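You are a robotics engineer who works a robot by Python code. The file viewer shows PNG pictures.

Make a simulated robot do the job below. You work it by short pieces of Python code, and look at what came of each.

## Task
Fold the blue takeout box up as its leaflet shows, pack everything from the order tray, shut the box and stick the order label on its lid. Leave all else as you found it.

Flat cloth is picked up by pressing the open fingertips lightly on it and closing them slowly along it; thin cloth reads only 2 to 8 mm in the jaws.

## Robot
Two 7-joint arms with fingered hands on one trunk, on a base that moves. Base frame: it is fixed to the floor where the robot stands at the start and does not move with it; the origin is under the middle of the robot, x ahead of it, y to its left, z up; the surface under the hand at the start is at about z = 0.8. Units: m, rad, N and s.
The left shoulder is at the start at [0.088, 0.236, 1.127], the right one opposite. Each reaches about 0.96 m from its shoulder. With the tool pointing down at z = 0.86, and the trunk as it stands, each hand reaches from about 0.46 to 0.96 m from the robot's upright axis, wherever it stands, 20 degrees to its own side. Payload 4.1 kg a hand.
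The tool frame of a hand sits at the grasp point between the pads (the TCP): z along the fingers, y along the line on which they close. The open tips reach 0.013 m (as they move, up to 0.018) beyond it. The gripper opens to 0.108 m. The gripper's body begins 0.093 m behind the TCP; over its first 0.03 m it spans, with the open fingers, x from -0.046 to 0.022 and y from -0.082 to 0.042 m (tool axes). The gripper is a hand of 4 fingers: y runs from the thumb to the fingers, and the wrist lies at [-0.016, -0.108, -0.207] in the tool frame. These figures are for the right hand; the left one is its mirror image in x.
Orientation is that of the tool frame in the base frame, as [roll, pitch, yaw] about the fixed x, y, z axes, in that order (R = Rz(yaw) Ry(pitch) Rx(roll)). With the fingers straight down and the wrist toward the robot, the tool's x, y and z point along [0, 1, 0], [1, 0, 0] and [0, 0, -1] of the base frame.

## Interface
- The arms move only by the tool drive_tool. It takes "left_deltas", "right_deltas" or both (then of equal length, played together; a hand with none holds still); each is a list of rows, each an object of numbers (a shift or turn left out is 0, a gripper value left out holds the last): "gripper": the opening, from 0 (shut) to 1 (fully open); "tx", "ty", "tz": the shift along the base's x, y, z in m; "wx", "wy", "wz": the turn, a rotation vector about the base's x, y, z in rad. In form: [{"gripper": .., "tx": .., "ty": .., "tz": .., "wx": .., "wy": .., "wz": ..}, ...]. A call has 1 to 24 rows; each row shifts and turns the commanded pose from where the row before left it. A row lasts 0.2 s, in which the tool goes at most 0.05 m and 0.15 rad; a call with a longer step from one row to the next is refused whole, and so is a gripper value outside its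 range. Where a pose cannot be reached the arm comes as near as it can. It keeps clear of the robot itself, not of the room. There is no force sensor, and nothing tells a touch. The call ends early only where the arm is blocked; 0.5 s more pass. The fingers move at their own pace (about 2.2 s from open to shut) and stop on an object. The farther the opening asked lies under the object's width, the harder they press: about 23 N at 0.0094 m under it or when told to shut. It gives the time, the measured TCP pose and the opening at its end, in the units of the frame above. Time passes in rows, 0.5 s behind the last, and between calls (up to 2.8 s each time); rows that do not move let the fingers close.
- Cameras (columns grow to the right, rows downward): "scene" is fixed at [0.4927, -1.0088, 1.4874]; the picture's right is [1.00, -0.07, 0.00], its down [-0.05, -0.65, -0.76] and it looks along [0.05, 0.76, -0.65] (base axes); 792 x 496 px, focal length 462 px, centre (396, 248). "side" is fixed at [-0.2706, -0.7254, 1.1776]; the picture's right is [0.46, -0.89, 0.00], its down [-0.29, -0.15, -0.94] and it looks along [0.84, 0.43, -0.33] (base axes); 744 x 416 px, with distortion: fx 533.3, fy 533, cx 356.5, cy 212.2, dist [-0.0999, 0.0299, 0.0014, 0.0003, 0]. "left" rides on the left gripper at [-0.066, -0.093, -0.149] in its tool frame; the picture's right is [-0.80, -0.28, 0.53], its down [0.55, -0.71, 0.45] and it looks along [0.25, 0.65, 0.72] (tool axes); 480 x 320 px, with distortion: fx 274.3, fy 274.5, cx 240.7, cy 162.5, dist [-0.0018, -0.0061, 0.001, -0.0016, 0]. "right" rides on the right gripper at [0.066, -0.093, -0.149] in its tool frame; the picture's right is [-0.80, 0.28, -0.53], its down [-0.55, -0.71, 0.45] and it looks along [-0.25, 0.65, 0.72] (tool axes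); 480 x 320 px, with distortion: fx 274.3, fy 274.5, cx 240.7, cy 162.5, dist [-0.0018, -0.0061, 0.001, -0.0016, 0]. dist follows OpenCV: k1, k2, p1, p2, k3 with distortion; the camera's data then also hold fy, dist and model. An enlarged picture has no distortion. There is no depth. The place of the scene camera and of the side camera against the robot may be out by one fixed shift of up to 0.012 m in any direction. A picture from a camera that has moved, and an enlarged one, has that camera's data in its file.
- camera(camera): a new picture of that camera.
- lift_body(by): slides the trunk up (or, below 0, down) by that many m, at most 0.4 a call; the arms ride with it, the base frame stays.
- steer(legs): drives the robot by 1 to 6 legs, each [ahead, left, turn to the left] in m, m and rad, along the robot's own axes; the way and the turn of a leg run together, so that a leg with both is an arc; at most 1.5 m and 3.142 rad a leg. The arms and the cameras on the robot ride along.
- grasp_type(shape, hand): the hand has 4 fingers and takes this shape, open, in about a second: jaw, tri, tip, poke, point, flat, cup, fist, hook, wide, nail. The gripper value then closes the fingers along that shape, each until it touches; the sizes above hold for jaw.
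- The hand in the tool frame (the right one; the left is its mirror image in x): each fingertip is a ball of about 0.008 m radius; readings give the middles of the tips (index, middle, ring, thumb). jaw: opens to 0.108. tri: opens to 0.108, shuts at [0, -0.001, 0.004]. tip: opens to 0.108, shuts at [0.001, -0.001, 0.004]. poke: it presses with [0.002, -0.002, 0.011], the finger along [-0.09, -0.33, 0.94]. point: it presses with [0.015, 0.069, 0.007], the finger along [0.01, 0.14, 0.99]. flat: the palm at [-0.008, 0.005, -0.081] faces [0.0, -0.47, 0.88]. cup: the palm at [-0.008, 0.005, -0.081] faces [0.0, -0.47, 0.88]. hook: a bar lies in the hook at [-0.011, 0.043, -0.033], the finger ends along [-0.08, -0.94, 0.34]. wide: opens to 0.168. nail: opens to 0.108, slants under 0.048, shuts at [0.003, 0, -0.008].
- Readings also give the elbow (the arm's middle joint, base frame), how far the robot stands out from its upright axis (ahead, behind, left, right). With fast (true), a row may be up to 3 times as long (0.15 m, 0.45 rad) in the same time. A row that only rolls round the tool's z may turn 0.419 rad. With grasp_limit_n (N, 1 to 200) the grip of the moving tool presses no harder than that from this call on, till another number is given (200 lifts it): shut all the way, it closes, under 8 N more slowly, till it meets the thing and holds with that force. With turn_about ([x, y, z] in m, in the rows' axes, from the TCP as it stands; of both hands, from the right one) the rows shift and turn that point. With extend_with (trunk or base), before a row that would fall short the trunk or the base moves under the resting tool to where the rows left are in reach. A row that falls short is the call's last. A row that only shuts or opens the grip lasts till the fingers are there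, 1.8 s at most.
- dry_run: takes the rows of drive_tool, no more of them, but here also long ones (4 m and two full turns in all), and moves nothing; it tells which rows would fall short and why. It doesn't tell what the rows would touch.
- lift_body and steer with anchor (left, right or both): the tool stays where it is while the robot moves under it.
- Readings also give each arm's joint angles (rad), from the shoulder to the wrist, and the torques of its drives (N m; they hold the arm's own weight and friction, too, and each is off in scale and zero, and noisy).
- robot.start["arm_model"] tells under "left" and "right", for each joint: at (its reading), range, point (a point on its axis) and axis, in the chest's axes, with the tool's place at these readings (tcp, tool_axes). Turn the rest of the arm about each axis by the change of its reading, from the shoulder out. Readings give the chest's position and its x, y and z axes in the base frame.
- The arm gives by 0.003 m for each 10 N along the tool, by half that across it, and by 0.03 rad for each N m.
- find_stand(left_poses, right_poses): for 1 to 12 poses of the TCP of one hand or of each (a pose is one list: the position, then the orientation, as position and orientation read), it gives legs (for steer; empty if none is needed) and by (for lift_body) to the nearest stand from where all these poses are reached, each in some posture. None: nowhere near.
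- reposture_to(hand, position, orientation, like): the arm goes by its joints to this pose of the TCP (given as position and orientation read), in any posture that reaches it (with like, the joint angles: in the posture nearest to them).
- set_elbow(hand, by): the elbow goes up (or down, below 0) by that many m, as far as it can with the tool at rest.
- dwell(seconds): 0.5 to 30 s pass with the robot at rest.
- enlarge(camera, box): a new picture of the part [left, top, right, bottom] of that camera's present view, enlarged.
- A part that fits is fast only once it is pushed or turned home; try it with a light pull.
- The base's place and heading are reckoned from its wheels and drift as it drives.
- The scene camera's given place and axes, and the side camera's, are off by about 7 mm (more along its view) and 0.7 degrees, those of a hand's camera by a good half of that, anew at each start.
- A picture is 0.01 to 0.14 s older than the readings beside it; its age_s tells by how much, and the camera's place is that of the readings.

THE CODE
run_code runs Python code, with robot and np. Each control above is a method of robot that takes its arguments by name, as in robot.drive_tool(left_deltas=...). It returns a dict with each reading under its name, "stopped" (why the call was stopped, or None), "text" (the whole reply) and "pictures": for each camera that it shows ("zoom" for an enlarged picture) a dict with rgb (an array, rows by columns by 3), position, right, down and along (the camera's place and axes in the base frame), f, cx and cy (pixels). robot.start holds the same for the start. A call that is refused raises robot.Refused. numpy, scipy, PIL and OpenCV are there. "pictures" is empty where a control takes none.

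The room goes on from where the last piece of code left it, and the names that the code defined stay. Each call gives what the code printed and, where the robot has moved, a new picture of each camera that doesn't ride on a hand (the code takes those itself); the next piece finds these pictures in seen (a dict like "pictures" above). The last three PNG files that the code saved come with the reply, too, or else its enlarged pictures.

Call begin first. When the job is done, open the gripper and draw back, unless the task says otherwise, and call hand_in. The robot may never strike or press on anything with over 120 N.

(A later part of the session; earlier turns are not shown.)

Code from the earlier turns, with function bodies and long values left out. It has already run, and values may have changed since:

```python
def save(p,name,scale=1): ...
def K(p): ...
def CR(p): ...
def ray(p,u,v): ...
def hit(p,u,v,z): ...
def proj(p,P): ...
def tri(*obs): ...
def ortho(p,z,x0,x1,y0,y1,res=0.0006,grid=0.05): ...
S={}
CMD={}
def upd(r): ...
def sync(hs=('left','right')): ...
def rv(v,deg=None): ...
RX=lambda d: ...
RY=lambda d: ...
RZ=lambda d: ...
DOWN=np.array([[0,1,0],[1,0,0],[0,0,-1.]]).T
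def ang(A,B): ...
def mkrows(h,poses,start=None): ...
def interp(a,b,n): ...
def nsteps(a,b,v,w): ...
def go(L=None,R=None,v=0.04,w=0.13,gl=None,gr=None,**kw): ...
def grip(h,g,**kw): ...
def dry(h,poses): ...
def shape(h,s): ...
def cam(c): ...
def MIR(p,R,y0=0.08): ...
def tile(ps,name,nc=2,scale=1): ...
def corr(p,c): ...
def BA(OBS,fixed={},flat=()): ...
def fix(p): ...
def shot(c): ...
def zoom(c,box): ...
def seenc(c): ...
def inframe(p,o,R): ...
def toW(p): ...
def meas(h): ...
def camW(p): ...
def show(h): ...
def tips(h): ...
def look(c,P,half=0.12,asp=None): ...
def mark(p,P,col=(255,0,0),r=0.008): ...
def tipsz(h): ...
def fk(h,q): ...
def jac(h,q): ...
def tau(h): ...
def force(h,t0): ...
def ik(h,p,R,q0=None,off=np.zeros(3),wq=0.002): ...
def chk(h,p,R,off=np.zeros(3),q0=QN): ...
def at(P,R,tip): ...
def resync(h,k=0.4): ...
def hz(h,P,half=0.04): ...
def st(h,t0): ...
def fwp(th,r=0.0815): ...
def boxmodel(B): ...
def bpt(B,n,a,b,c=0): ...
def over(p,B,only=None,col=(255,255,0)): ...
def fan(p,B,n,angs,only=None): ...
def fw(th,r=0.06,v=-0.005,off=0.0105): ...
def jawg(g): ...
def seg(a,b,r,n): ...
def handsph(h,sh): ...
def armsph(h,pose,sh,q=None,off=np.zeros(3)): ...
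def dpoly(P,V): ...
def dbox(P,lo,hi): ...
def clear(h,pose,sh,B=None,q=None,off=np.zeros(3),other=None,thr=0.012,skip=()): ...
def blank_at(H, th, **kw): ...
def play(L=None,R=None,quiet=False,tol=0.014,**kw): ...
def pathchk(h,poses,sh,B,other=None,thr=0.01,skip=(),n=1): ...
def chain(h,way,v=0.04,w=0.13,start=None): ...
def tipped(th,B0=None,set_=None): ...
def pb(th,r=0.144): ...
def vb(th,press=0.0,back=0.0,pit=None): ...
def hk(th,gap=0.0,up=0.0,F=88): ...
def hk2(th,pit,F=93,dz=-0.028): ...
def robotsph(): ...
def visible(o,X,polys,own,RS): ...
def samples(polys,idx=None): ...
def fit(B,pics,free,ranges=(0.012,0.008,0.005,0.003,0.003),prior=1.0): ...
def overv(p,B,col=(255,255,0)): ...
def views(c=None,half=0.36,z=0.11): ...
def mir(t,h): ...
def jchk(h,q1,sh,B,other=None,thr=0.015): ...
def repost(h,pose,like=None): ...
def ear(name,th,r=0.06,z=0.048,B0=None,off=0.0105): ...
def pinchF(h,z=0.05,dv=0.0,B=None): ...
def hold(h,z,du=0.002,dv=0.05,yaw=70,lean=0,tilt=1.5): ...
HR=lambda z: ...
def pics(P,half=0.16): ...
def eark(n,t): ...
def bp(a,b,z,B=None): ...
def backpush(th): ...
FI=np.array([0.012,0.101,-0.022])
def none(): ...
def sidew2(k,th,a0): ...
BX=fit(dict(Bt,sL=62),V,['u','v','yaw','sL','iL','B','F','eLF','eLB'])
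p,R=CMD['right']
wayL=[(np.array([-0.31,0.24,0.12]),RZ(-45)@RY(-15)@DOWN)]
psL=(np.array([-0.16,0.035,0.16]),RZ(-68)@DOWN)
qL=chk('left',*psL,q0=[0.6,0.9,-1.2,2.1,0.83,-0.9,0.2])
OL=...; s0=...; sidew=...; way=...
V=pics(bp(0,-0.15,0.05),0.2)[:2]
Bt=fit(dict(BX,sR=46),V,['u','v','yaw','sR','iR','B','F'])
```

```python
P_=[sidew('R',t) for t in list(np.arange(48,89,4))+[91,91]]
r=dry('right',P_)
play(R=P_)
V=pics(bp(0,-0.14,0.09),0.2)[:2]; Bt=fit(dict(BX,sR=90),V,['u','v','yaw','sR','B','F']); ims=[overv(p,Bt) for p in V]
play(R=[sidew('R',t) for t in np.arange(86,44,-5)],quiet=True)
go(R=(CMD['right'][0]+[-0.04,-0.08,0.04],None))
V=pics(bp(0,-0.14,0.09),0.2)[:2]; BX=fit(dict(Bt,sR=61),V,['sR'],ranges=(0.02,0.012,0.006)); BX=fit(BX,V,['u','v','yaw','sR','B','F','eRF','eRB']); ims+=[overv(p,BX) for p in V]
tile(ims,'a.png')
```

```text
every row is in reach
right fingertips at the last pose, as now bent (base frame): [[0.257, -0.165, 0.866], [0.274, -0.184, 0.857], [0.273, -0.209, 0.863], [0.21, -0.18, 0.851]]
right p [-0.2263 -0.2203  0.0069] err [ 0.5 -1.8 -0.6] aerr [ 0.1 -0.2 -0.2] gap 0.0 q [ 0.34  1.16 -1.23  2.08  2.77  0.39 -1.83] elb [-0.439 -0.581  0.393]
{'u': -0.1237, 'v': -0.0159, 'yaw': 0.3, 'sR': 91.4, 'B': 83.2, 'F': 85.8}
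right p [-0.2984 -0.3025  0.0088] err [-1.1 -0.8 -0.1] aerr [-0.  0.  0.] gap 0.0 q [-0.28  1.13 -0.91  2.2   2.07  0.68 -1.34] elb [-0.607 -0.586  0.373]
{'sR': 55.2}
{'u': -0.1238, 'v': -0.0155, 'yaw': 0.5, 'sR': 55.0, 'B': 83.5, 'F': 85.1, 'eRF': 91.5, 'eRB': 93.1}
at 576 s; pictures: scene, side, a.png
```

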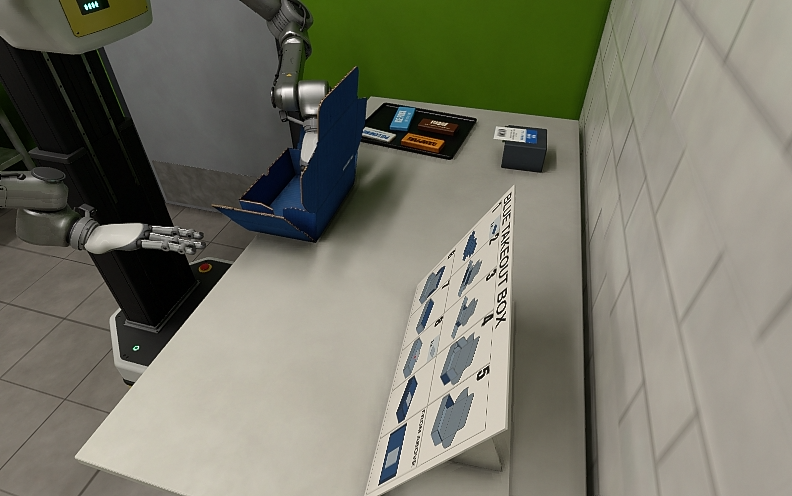

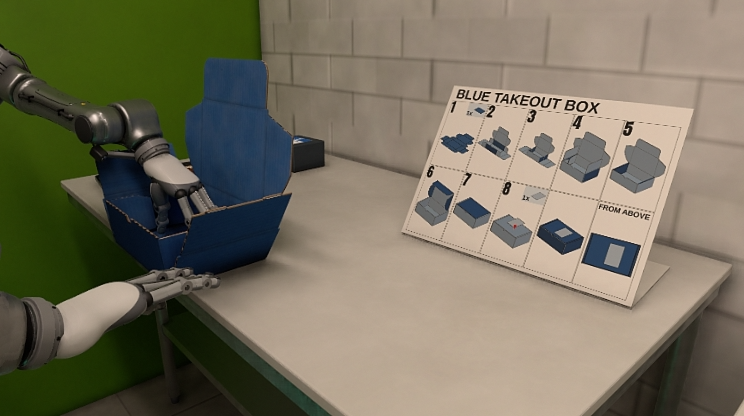

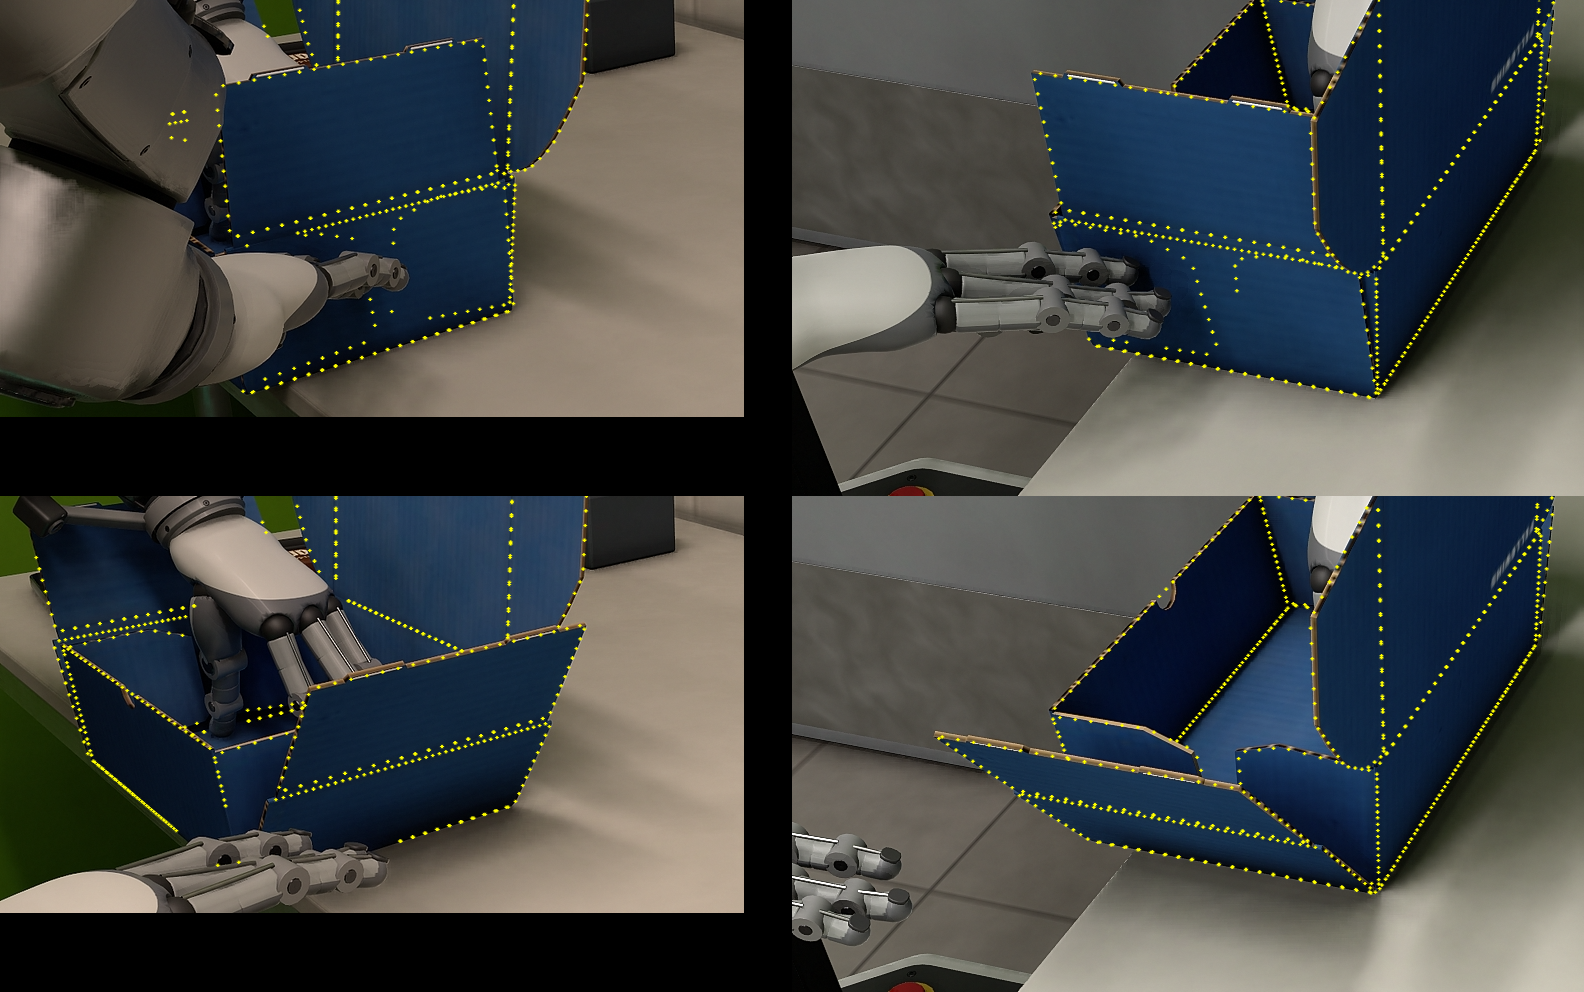

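```python
def roll(k,sa,phi,zt,r=0.05,pit=None,du=-0.004,sq=0.0,d0=None):
    s=1 if k=='L' else -1; h='left' if s>0 else 'right'
    B=dict(BX,**{'s'+k:sa,'t'+k:phi/2,'i'+k:phi/2})
    T=bpt(B,'s'+k,du,s*(0.1265+zt),-0.0102); Fp=bpt(B,'i'+k,du,s*(0.216+r),-0.0102)
    D=RZ(-BX['yaw'])@(Fp-T); d=np.hypot(D[1],D[2]); pit=np.degrees(np.arctan2(D[2],-s*D[1]))
    R=RZ(BX['yaw']-s*90)@RY(-pit)@DOWN
    return ((T+Fp)/2-R@mir([-0.008,0,0.003],h),R,float(np.clip((d-sq-0.0165)/0.107,0,1))),B,pit
KEY=[(55,0,0.062,0.05),(72,28,0.064,0.05),(90,58,0.066,0.052),(90,75,0.064,0.052),(90,90,0.062,0.052),(90,112,0.058,0.052),(90,135,0.054,0.05),(90,158,0.047,0.048),(90,180,0.04,0.046)]
def rollk(k,t):
    a=[np.interp(t,range(len(KEY)),[q[i] for q in KEY]) for i in range(4)]; return roll(k,*a)
for t in range(9):
    ps,B,pit=rollk('R',t); print(t,ps[0],round(ps[2],2),round(pit))
ps0=rollk('R',0)[0]; psR=(ps0[0]+[-0.03,-0.06,0.04],RZ(80)@RY(-42)@DOWN)
qR=chk('right',*psR,q0=[0.4,1.0,-1.3,1.5,-0.2,0.7,0.9]); print(jchk('right',qR,'flat',BX,other=OL))
q=qR
for t in np.arange(0,8.1,1):
    ps,B,pit=rollk('R',t); q,e,m=ik('right',ps[0],ps[1],q,wq=0.001); print(t,round(e,4),q.round(2),clear('right',ps,jawg(ps[2]),B,q,other=OL,thr=0.012,skip=('sR','iR')))
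none()
```

```text
0 [-0.1341 -0.2107  0.0765] 0.57 125
1 [-0.1344 -0.1736  0.0987] 0.58 89
2 [-0.1348 -0.1286  0.0989] 0.58 49
3 [-0.1349 -0.1233  0.0916] 0.57 38
4 [-0.1349 -0.1204  0.084 ] 0.55 28
5 [-0.1349 -0.1193  0.0717] 0.5 15
6 [-0.1349 -0.1231  0.0602] 0.4 3
7 [-0.1348 -0.1301  0.0498] 0.26 -4
8 [-0.1347 -0.1386  0.043 ] 0.1 -6
right e 0.0000 m 0.99 [ 0.31  1.16 -1.13  1.52 -0.09  0.92  0.75] elb [-0.45 -0.59  0.39] wr [-0.19 -0.49  0.2 ]
True
0.0 0.0846 [ 0.28  0.29 -0.86  0.59  0.34  1.99  0.92] ['th-table -16', 'palm-table -41', 'wrist-table -15', 'fore-table -21']
1.0 0.0005 [ 0.53  0.44 -1.46  0.5   0.39  1.99  0.6 ] ['wrist-table -59', 'cam-table 0', 'fore-table -54', 'th-tR 11']
2.0 0.0 [ 0.57  0.88 -1.37  1.37 -0.03  0.96  0.71] ['th-eRF 6', 'th-tR 10']
3.0 0.0 [ 0.64  0.93 -1.44  1.48 -0.12  0.75  0.81] ['th-eRF 6', 'th-tR 11']
4.0 0.0 [ 0.74  0.96 -1.54  1.55 -0.2   0.58  0.93] ['th-eRF 6']
5.0 0.0 [ 0.93  0.95 -1.76  1.62 -0.3   0.38  1.11] ['th-eRF 6']
6.0 0.0 [ 1.17  0.88 -2.04  1.66 -0.34  0.22  1.29] ['th-eRF 6']
7.0 0.0 [ 1.31  0.8  -2.22  1.66 -0.33  0.14  1.4 ] ['th-eRF 6']
8.0 0.0 [ 1.32  0.79 -2.26  1.65 -0.33  0.13  1.41] ['f0-eRF 1', 'f1-eRF 3', 'th-eRF 7', 'f1-eRB 4', 'f2-eRB 0']
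at 576 s; pictures: n.png
```

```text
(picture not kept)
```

```python
def rollA(k):
    s=1 if k=='L' else -1; h='left' if s>0 else 'right'
    ps2=rollk(k,2)[0]; TF=mir(jawg(ps2[2])[1],h); f2=ps2[0]+ps2[1]@TF; u=-0.004+0.002
    return [at(bp(u,s*b,z),ps2[1],TF) for b,z in((0.275,0.12),(0.235,0.118),(0.195,0.132),(0.15,0.142),(0.115,0.139))]+[ps2[:2]],ps2[2]
wA,g=rollA('R')
repost('right',psR,qR); shape('right','jaw'); grip('right',g,quiet=True,grasp_limit_n=15)
pathchk('right',chain('right',wA),jawg(g),None,other=OL,thr=0.03)
r=dry('right',wA+[rollk('R',t)[0][:2] for t in range(3,9)])
go(R=wA[0],v=0.025); resync('right')
play(R=chain('right',wA[1:4],v=0.008))
V=pics(bp(0,-0.12,0.09),0.2); ims=[V[1]]
play(R=chain('right',wA[4:],v=0.008))
V=pics(bp(0,-0.12,0.09),0.2); ims+=[overv(p,rollk('R',2)[1]) for p in(V[1],V[2],V[3])]
tile(ims,'a.png')
```

```text
right p [-0.1638 -0.2711  0.1165] err [ 0.3 -0.3  0. ] aerr [0.2 0.  0.2] gap 0.0 q [ 0.31  1.16 -1.14  1.53 -0.09  0.92  0.74] elb [-0.444 -0.588  0.39 ]
right jaw [[0.0087, 0.0639, 0.0024], [-0.0102, 0.0653, 0.0048], [-0.0281, 0.066, -0.0013], [-0.0066, -0.0546, 0.0039]] 0.1054
9 e 0.000 m 1.03 [ 0.5   0.85 -1.25  1.35 -0.16  0.98  0.8 ] []
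every row is in reach
right fingertips at the last pose, as now bent (base frame): [[0.295, -0.129, 0.833], [0.313, -0.135, 0.833], [0.329, -0.139, 0.837], [0.28, -0.204, 0.843]]
right p [-0.1337 -0.3202  0.0914] err [-0.6 -0.2 -1.5] aerr [0.3 0.2 0.1] gap 0.0628 q [ 0.48  0.98 -1.26  0.99 -0.09  1.46  0.72] elb [-0.381 -0.539  0.358]
right p [-0.1336 -0.1945  0.1157] err [0.6 0.5 0.8] aerr [0.  0.2 0.1] gap 0.0628 q [ 0.48  0.96 -1.21  1.34 -0.15  1.1   0.81] elb [-0.378 -0.531  0.349]
right p [-0.1336 -0.1303  0.098 ] err [ 1.2 -1.7 -0.9] aerr [ 0.1  0.  -0.2] gap 0.0628 q [ 0.48  0.85 -1.23  1.36 -0.18  0.98  0.81] elb [-0.367 -0.505  0.324]
at 590 s; pictures: scene, side, a.png
```

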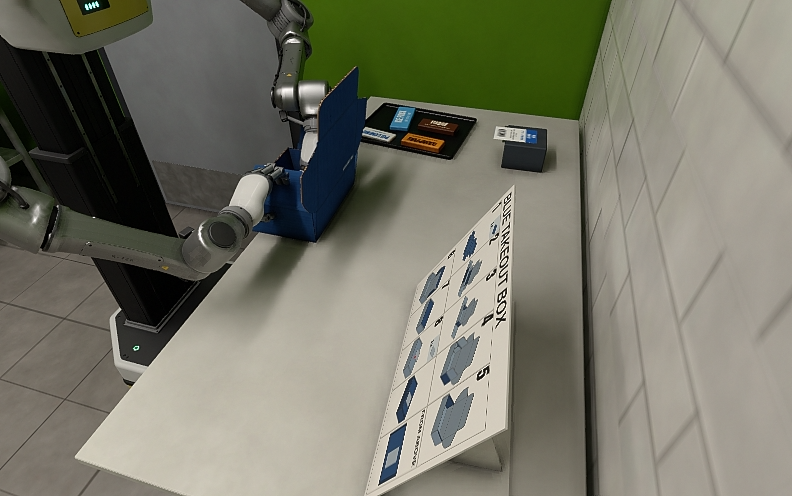

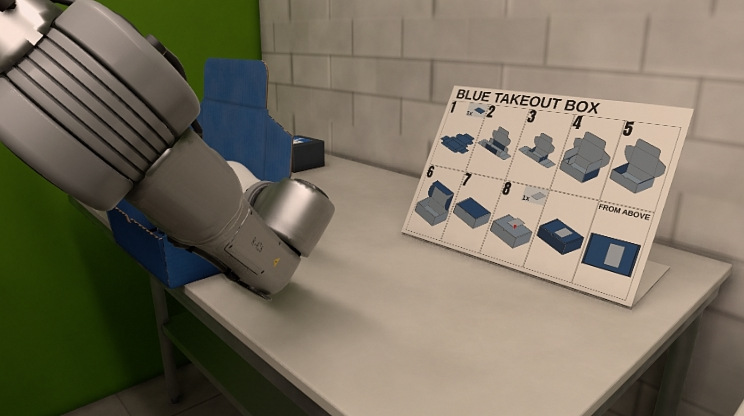

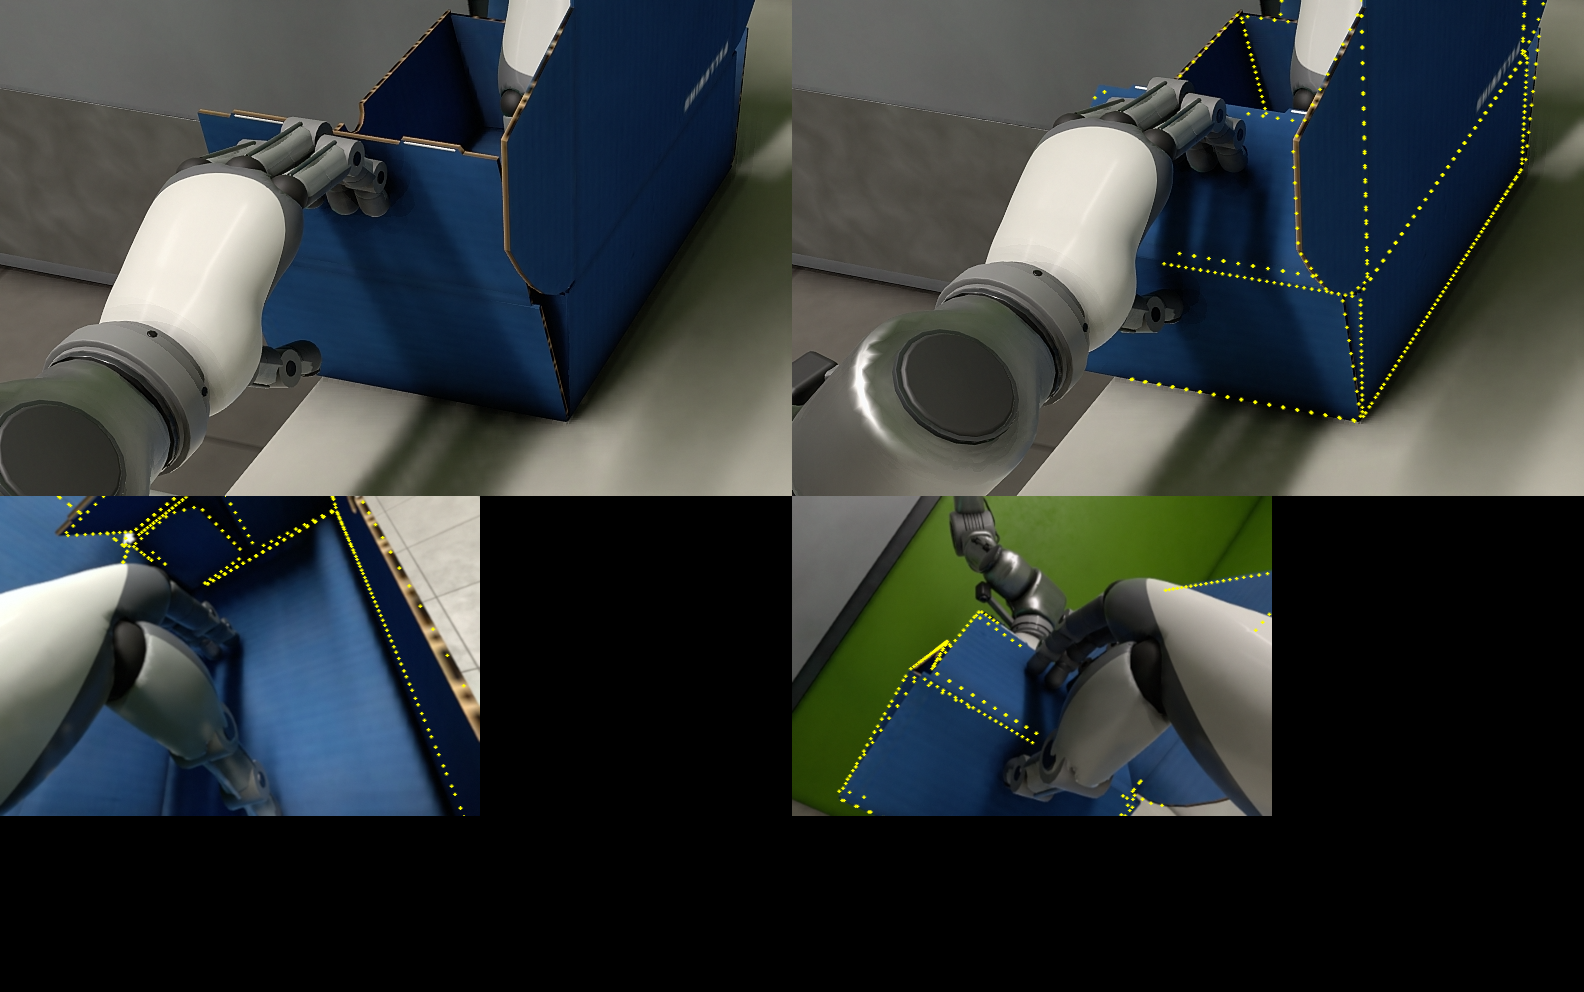

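```python
GL={'left':None,'right':g}
def rollrows(k,ts):
    h='left' if k=='L' else 'right'; out=[]
    for t in ts:
        p,R,gg=rollk(k,t)[0]
        if abs(gg-GL[h])>=0.032: GL[h]=gg; out.append((p,R,gg))
        else: out.append((p,R))
    return out
ims=[]
for a,b in((2,4.5),(4.5,6.2)):
    play(R=rollrows('R',np.linspace(a,b,13)[1:])); tipsz('right')
    V=pics(bp(0,-0.10,0.07),0.16); ims+=[overv(V[1],rollk('R',b)[1]),overv(dict(hz('left',bp(0,-0.09,0.04),0.15)),rollk('R',b)[1])]
tile(ims,'a.png')
```

```text
right p [-0.1355 -0.12    0.08  ] err [-0.6 -0.6  2.1] aerr [-0.1  0.1 -0. ] gap 0.0592 q [ 0.74  0.96 -1.5   1.57 -0.46  0.52  1.18] elb [-0.312 -0.516  0.393]
jaw 0.0592 [[0.0086, 0.0372, 0.0039], [-0.0101, 0.0375, 0.0042], [-0.0275, 0.0371, -0.0009], [-0.0034, -0.0376, 0.0027]]
right p [-0.1343 -0.1236  0.0576] err [ 0.6  0.7 -0.2] aerr [-0.  -0.2 -0.2] gap 0.0413 q [ 1.13  0.89 -1.95  1.62 -0.67  0.27  1.59] elb [-0.231 -0.47   0.477]
jaw 0.0413 [[0.0084, 0.028, 0.004], [-0.01, 0.0293, 0.0028], [-0.0272, 0.026, 0.0016], [-0.0022, -0.0254, 0.0021]]
at 596 s; pictures: scene, side, a.png
```

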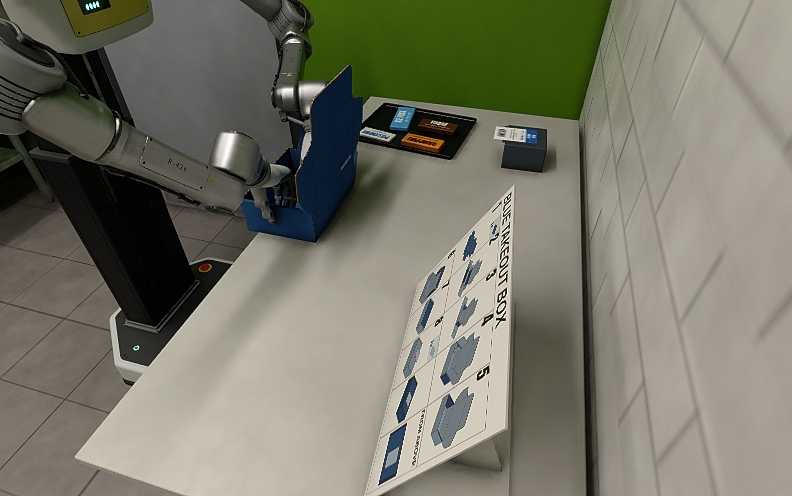

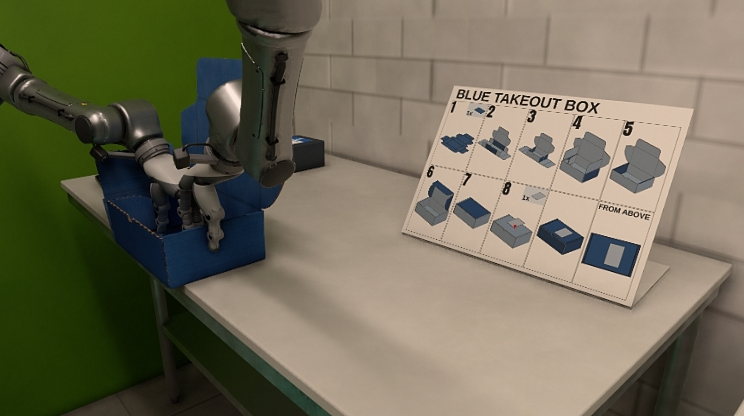

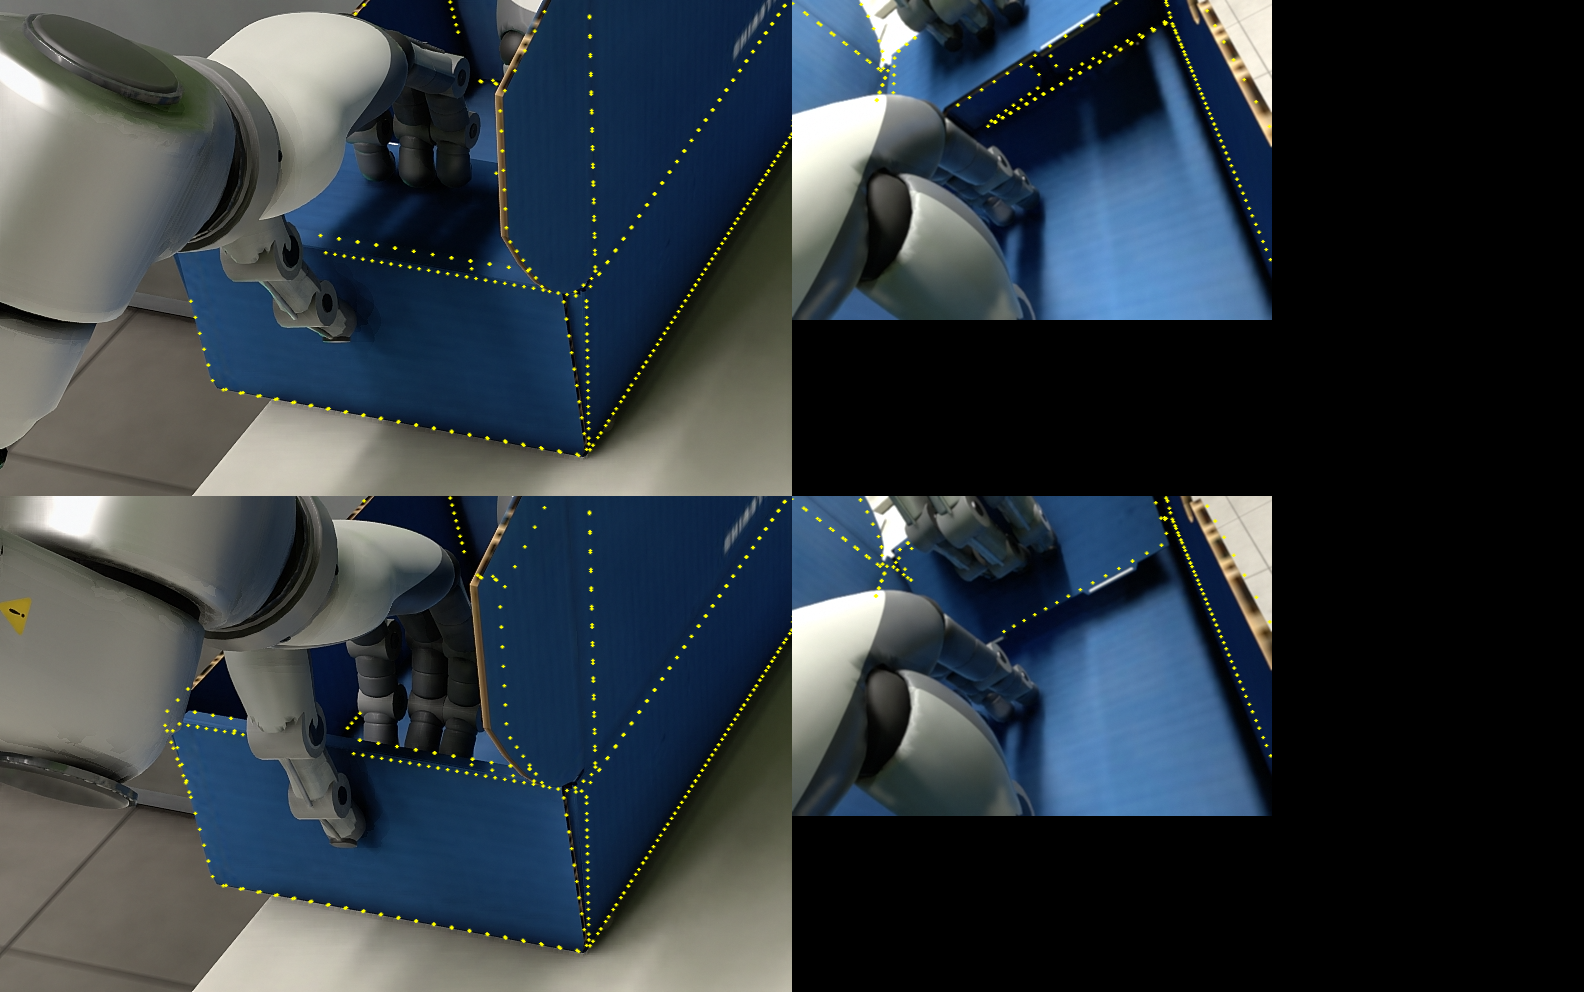

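```python
BX.update(B=87,F=89)
ims=[]
play(R=rollrows('R',np.linspace(6.2,7.3,9)[1:])); tipsz('right')
ims.append(hz('left',bp(-0.04,-0.11,0.01),0.06))
play(R=rollrows('R',np.linspace(7.3,8,7)[1:])); tipsz('right')
ims.append(hz('left',bp(-0.04,-0.11,0.01),0.06))
grip('right',0.0,grasp_limit_n=15); tipsz('right')
ims.append(hz('left',bp(-0.04,-0.11,0.01),0.06))
ims.append(look('scene',bp(0,-0.12,0.05),0.13))
tile(ims[:3],'a.png',3); save(ims[3],'b.png')
```

```text
right p [-0.133  -0.131   0.0484] err [1.8 1.5 1. ] aerr [ 0.2 -0.1 -0.2] gap 0.0259 q [ 1.28  0.82 -2.14  1.62 -0.7   0.2   1.74] elb [-0.2   -0.435  0.508]
jaw 0.0259 [[0.0071, 0.0205, 0.0035], [-0.0103, 0.021, 0.0042], [-0.0269, 0.023, -0.0002], [-0.0005, -0.016, 0.0021]]
right p [-0.133  -0.1344  0.0483] err [1.8 4.1 5.3] aerr [ 0.3 -0.1 -0.2] gap 0.0247 q [ 1.28  0.82 -2.15  1.61 -0.7   0.2   1.74] elb [-0.203 -0.438  0.509]
jaw 0.0247 [[0.0087, 0.0198, 0.0036], [-0.0098, 0.0216, 0.0027], [-0.0272, 0.0196, 0.0003], [0.0005, -0.0146, 0.0018]]
right p [-0.1329 -0.1343  0.0483] err [1.8 4.3 5.3] aerr [ 0.3 -0.2 -0.2] gap 0.0239 q [ 1.28  0.82 -2.15  1.61 -0.7   0.2   1.74] elb [-0.203 -0.438  0.509]
jaw 0.0239 [[0.009, 0.0193, 0.0037], [-0.0096, 0.0205, 0.004], [-0.0272, 0.0196, 0.0003], [0.0005, -0.0146, 0.0018]]
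at 601 s; pictures: scene, side, a.png, b.png
```

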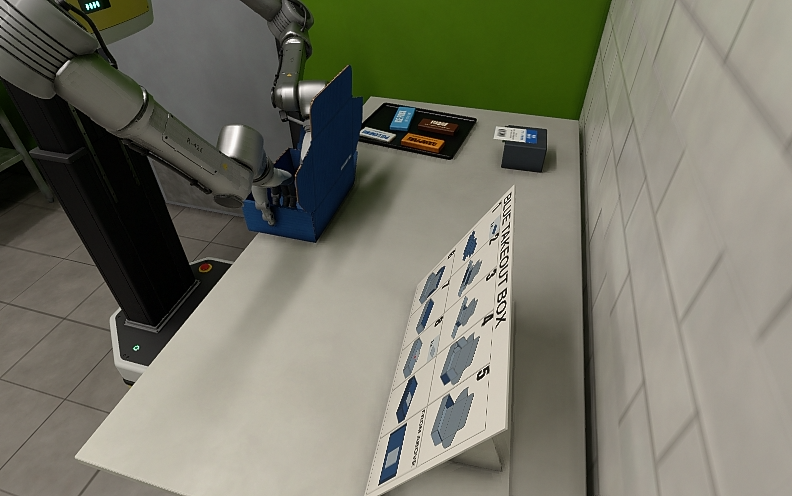

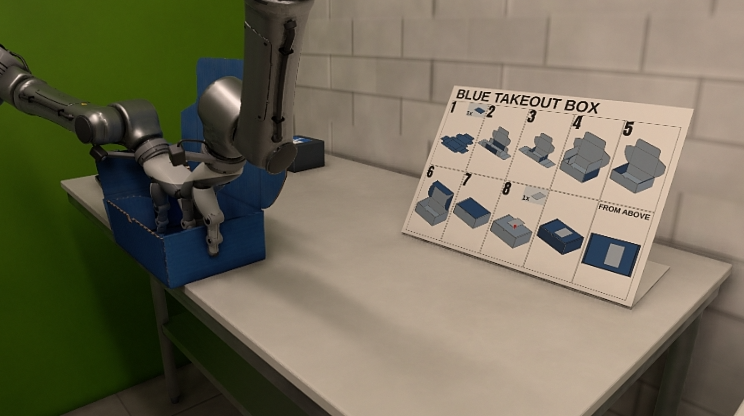

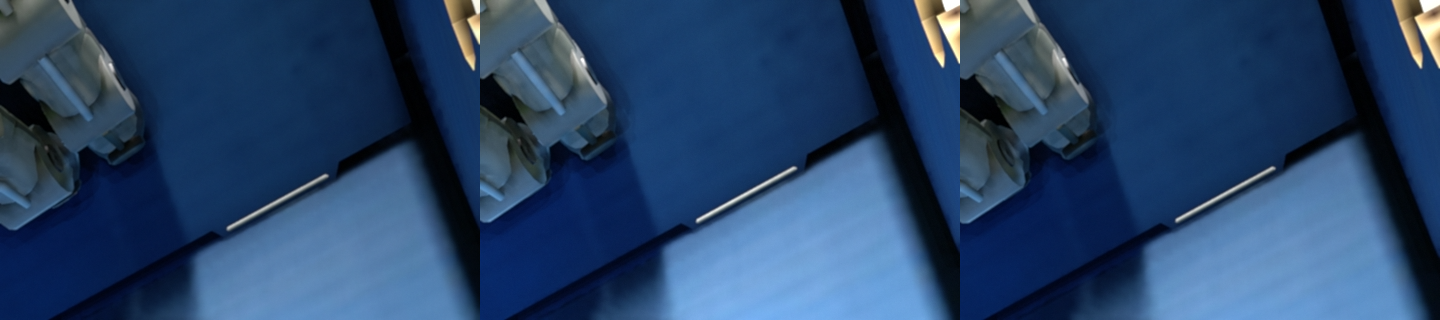

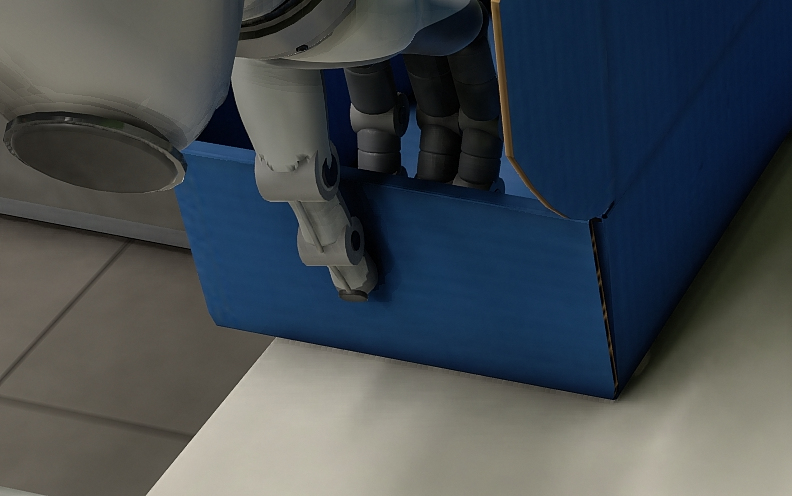

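```python
Rs=RZ(BX['yaw']+90)@DOWN
def sq(k,gap,z,du=-0.004,ex=0.0):
    s=1 if k=='L' else -1; h='left' if s>0 else 'right'; R=RZ(BX['yaw']-s*90)@DOWN
    return (bp(du,s*(0.128+ex-gap/2),z)-R@mir([-0.008,0,0.003],h),R)
p,R=sq('R',0.034,0.046); play(R=[(CMD['right'][0]+[0,0.003,0.004],CMD['right'][1]),(p,R,0.32),(p,R),(p,R)],grasp_limit_n=200); tipsz('right')
go(R=sq('R',0.034,0.022),v=0.005); tipsz('right')
ims=[hz('left',bp(-0.04,-0.11,0.01),0.06)]
play(R=[sq('R',a,0.022+b)+(c,) for a,b,c in((0.03,0,0.25),(0.026,0,0.18),(0.022,0.001,0.1),(0.018,0.002,0.0),(0.014,0.002,0.0))]+[sq('R',0.012,0.024)]*4); tipsz('right')
ims.append(hz('left',bp(-0.04,-0.11,0.01),0.06))
ims.append(shot('right'))
tile(ims,'a.png',3)
```

```text
right p [-0.1335 -0.1265  0.0488] err [ 1.4  0.2 -0.2] aerr [-0.1  0.1 -0. ] gap 0.0345 q [ 1.15  0.87 -1.99  1.6  -0.67  0.26  1.61] elb [-0.226 -0.463  0.477]
jaw 0.0345 [[0.0095, 0.0266, 0.0039], [-0.0092, 0.0247, 0.0033], [-0.0267, 0.0243, 0.0], [-0.0002, -0.0212, 0.0021]]
right p [-0.1362 -0.1266  0.0267] err [-1.4  0.1  1.7] aerr [-0.1  0.1  0. ] gap 0.0342 q [ 1.1   0.84 -1.97  1.55 -0.66  0.26  1.57] elb [-0.228 -0.458  0.46 ]
jaw 0.0342 [[0.0092, 0.0248, 0.0041], [-0.01, 0.0252, 0.0041], [-0.0273, 0.0231, 0.0001], [-0.0006, -0.0232, 0.0033]]
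right p [-0.1347 -0.1382  0.0274] err [ 0.  -0.6  0.4] aerr [-0.1  0.1  0. ] gap 0.0086 q [ 1.09  0.87 -1.96  1.56 -0.66  0.28  1.55] elb [-0.236 -0.466  0.46 ]
jaw 0.0086 [[0.0092, 0.0109, 0.0041], [-0.0102, 0.0115, 0.0041], [-0.0265, 0.0129, -0.0017], [0.0015, -0.0095, 0.0014]]
at 607 s; pictures: scene, side, a.png
```

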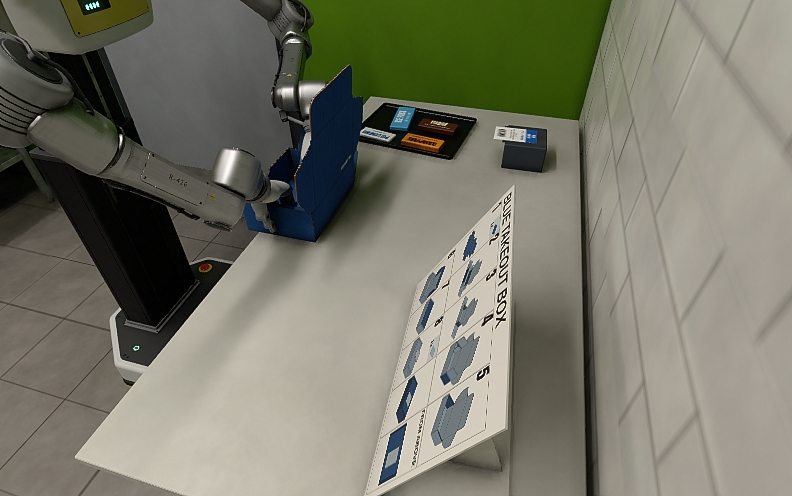

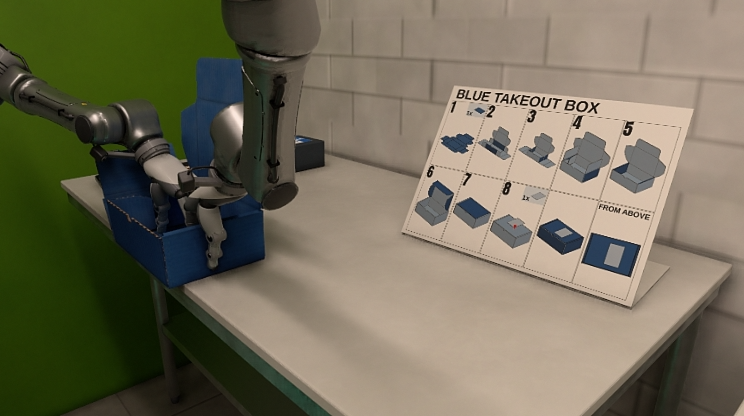

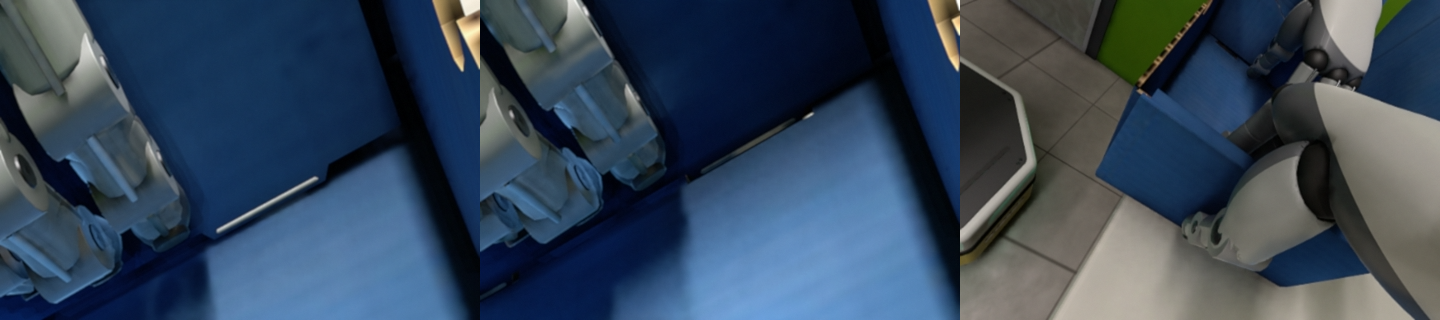

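```python
BX.update(sR=90,tR=90,iR=90)
ps=sq('R',0.034,0.026)
play(R=[CMD['right']+(0.22,), ps+(0.30,)],grasp_limit_n=20)
go(R=sq('R',0.034,0.13),v=0.02)
P=pics(bp(0,-0.08,0.06),0.2)
tile(P,'a.png'); none()
```

```text
right p [-0.1353 -0.1267  0.0295] err [-0.5 -0.   0.5] aerr [-0.1  0.1  0. ] gap 0.0334 q [ 1.11  0.85 -1.97  1.56 -0.66  0.26  1.57] elb [-0.229 -0.46   0.462]
right p [-0.1333 -0.1262  0.1348] err [1.6 0.5 1.8] aerr [-0.  -0.1 -0.2] gap 0.0334 q [ 1.36  0.96 -2.07  1.78 -0.67  0.26  1.72] elb [-0.22  -0.471  0.552]
at 610 s; pictures: scene, side, a.png, n.png
```

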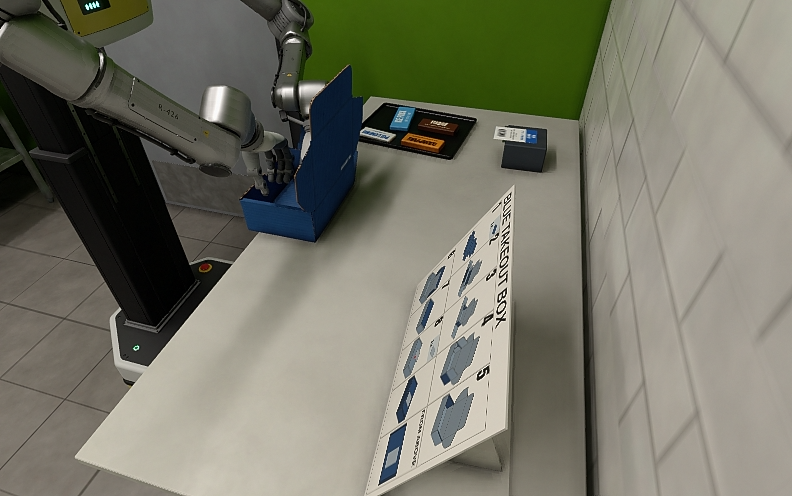

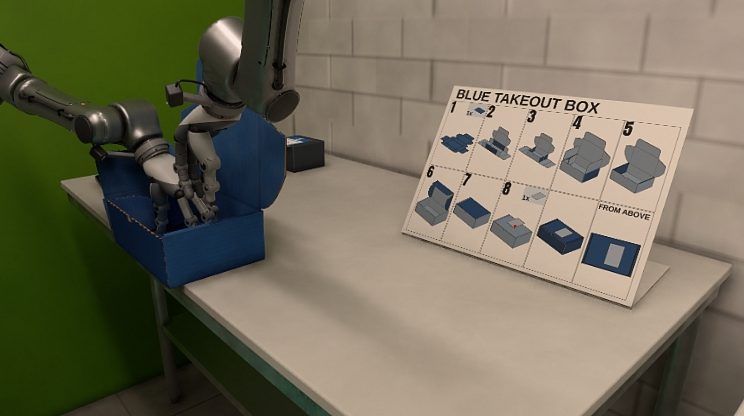

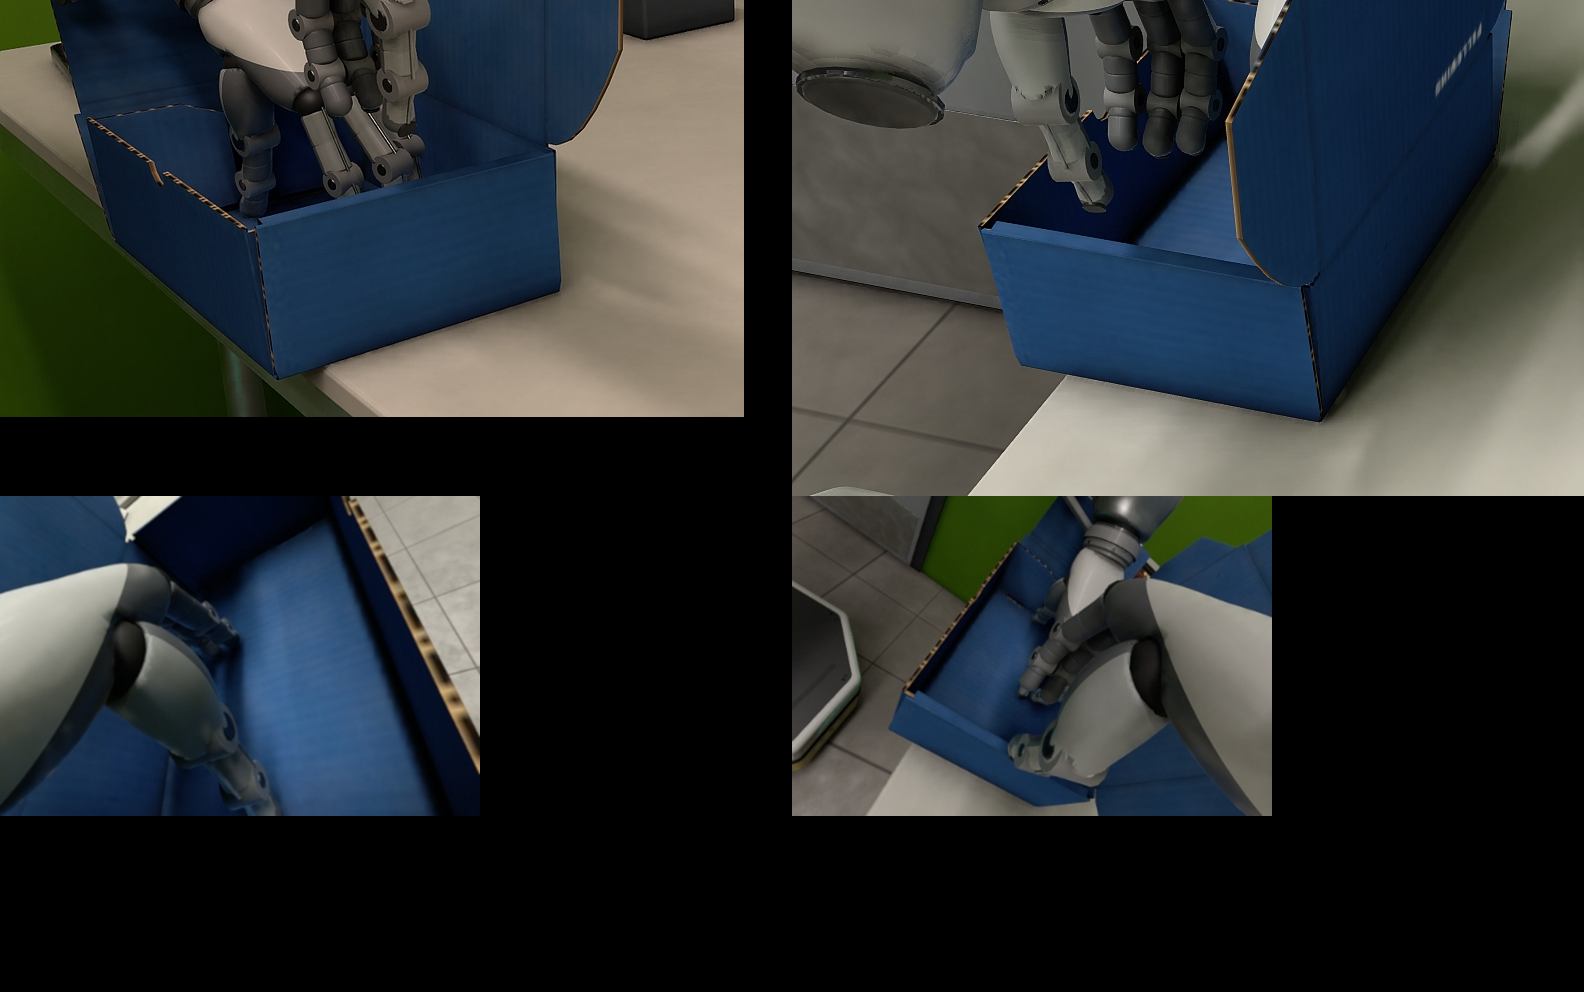

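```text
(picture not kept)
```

```python
print(KEY)
pr=CMD['right']
w=chain('right',[(pr[0]+np.array([-0.03,-0.06,0.04]),pr[1])])
pathchk('right',w,'jaw',BX)
play(R=w)
w=chain('left',[hold('left',0.03,0.008,0.043,72)],v=0.01)+chain('left',[hold('left',0.13,0.008,0.043,72),hold('left',0.17,-0.04,0.06,72)],v=0.025,start=hold('left',0.03,0.008,0.043,72))
pathchk('left',w,'jaw',BX)
```

```text
[(55, 0, 0.062, 0.05), (72, 28, 0.064, 0.05), (90, 58, 0.066, 0.052), (90, 75, 0.064, 0.052), (90, 90, 0.062, 0.052), (90, 112, 0.058, 0.052), (90, 135, 0.054, 0.05), (90, 158, 0.047, 0.048), (90, 180, 0.04, 0.046)]
1 e 0.000 m 0.48 [ 1.38  1.17 -2.08  1.92 -0.7   0.32  1.67] []
right p [-0.165  -0.1879  0.173 ] err [-0.2 -1.3  0. ] aerr [ 0.1 -0.2 -0.2] gap 0.0335 q [ 1.39  1.18 -2.09  1.93 -0.7   0.31  1.67] elb [-0.267 -0.526  0.592]
0 e 0.000 m 0.73 [ 0.63  0.65 -1.27  1.79  0.81 -0.69 -0.03] ['f0-table 2', 'f1-table 2', 'f2-table 6', 'th-table 1', 'f0-base -1', 'f1-base -1', 'f2-base 3', 'th-base -2', 'th-eLF 3', 'th-eLB 6']
1 e 0.000 m 0.70 [ 0.63  0.66 -1.26  1.81  0.81 -0.7  -0.01] ['th-table 9', 'f0-base 7', 'f1-base 7', 'th-base 6', 'th-eLF 4', 'th-eLB 7']
2 e 0.000 m 0.68 [ 0.64  0.67 -1.25  1.83  0.81 -0.72  0.01] ['th-eLF 4', 'th-eLB 8']
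3 e 0.000 m 0.62 [ 0.66  0.69 -1.24  1.89  0.82 -0.76  0.04] ['th-eLF 5', 'th-eLB 9']
4 e 0.000 m 0.56 [ 0.68  0.72 -1.22  1.95  0.83 -0.8   0.07] ['th-eLF 10']
9 e 0.000 m 0.25 [ 0.69  0.86 -1.16  2.27  0.82 -0.95  0.23] []
at 611 s; pictures: scene, side
```

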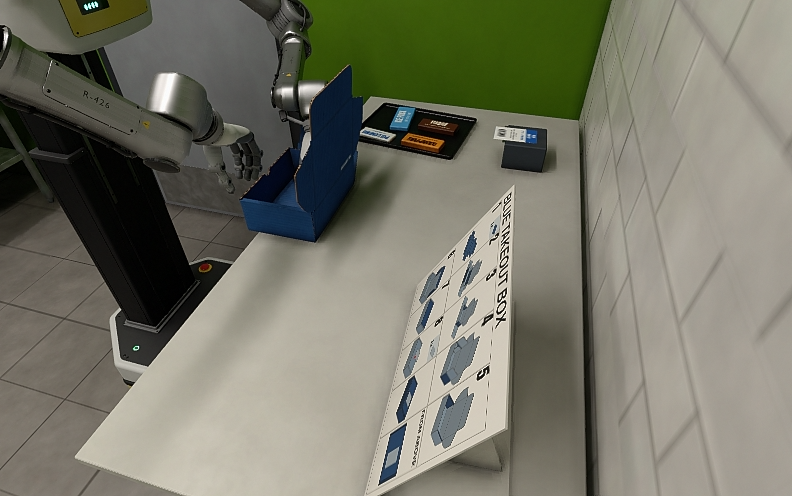

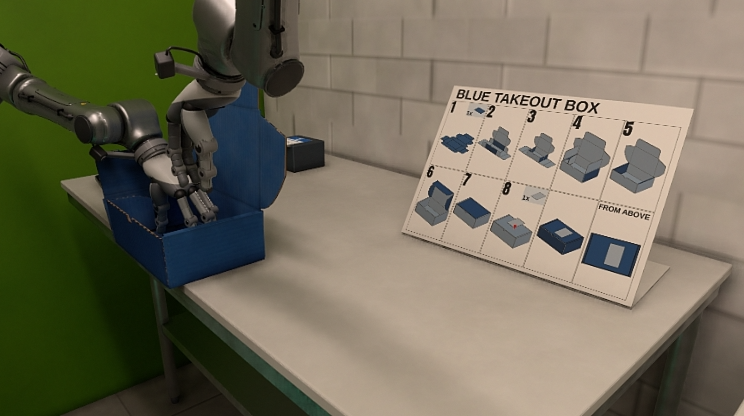

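```python
play(L=w)
P=views()+[shot('left'),shot('right')]
B2=fit(BX,P,['u','v','yaw','F','B','lid','sL','tuck'])
tile([overv(p,B2) for p in P],'a.png'); none()
```

```text
left p [-0.1622  0.0471  0.1712] err [2.1 3.  1.2] aerr [ 0.1 -0.2  0.1] gap 0.1053 q [ 0.69  0.86 -1.15  2.28  0.8  -0.96  0.23] elb [-0.322  0.475  0.37 ]
{'u': -0.123, 'v': -0.0146, 'yaw': 0.3, 'F': 86.6, 'B': 87.4, 'lid': -1.0, 'sL': 61.8, 'tuck': -1.6}
at 614 s; pictures: scene, side, a.png, n.png
```

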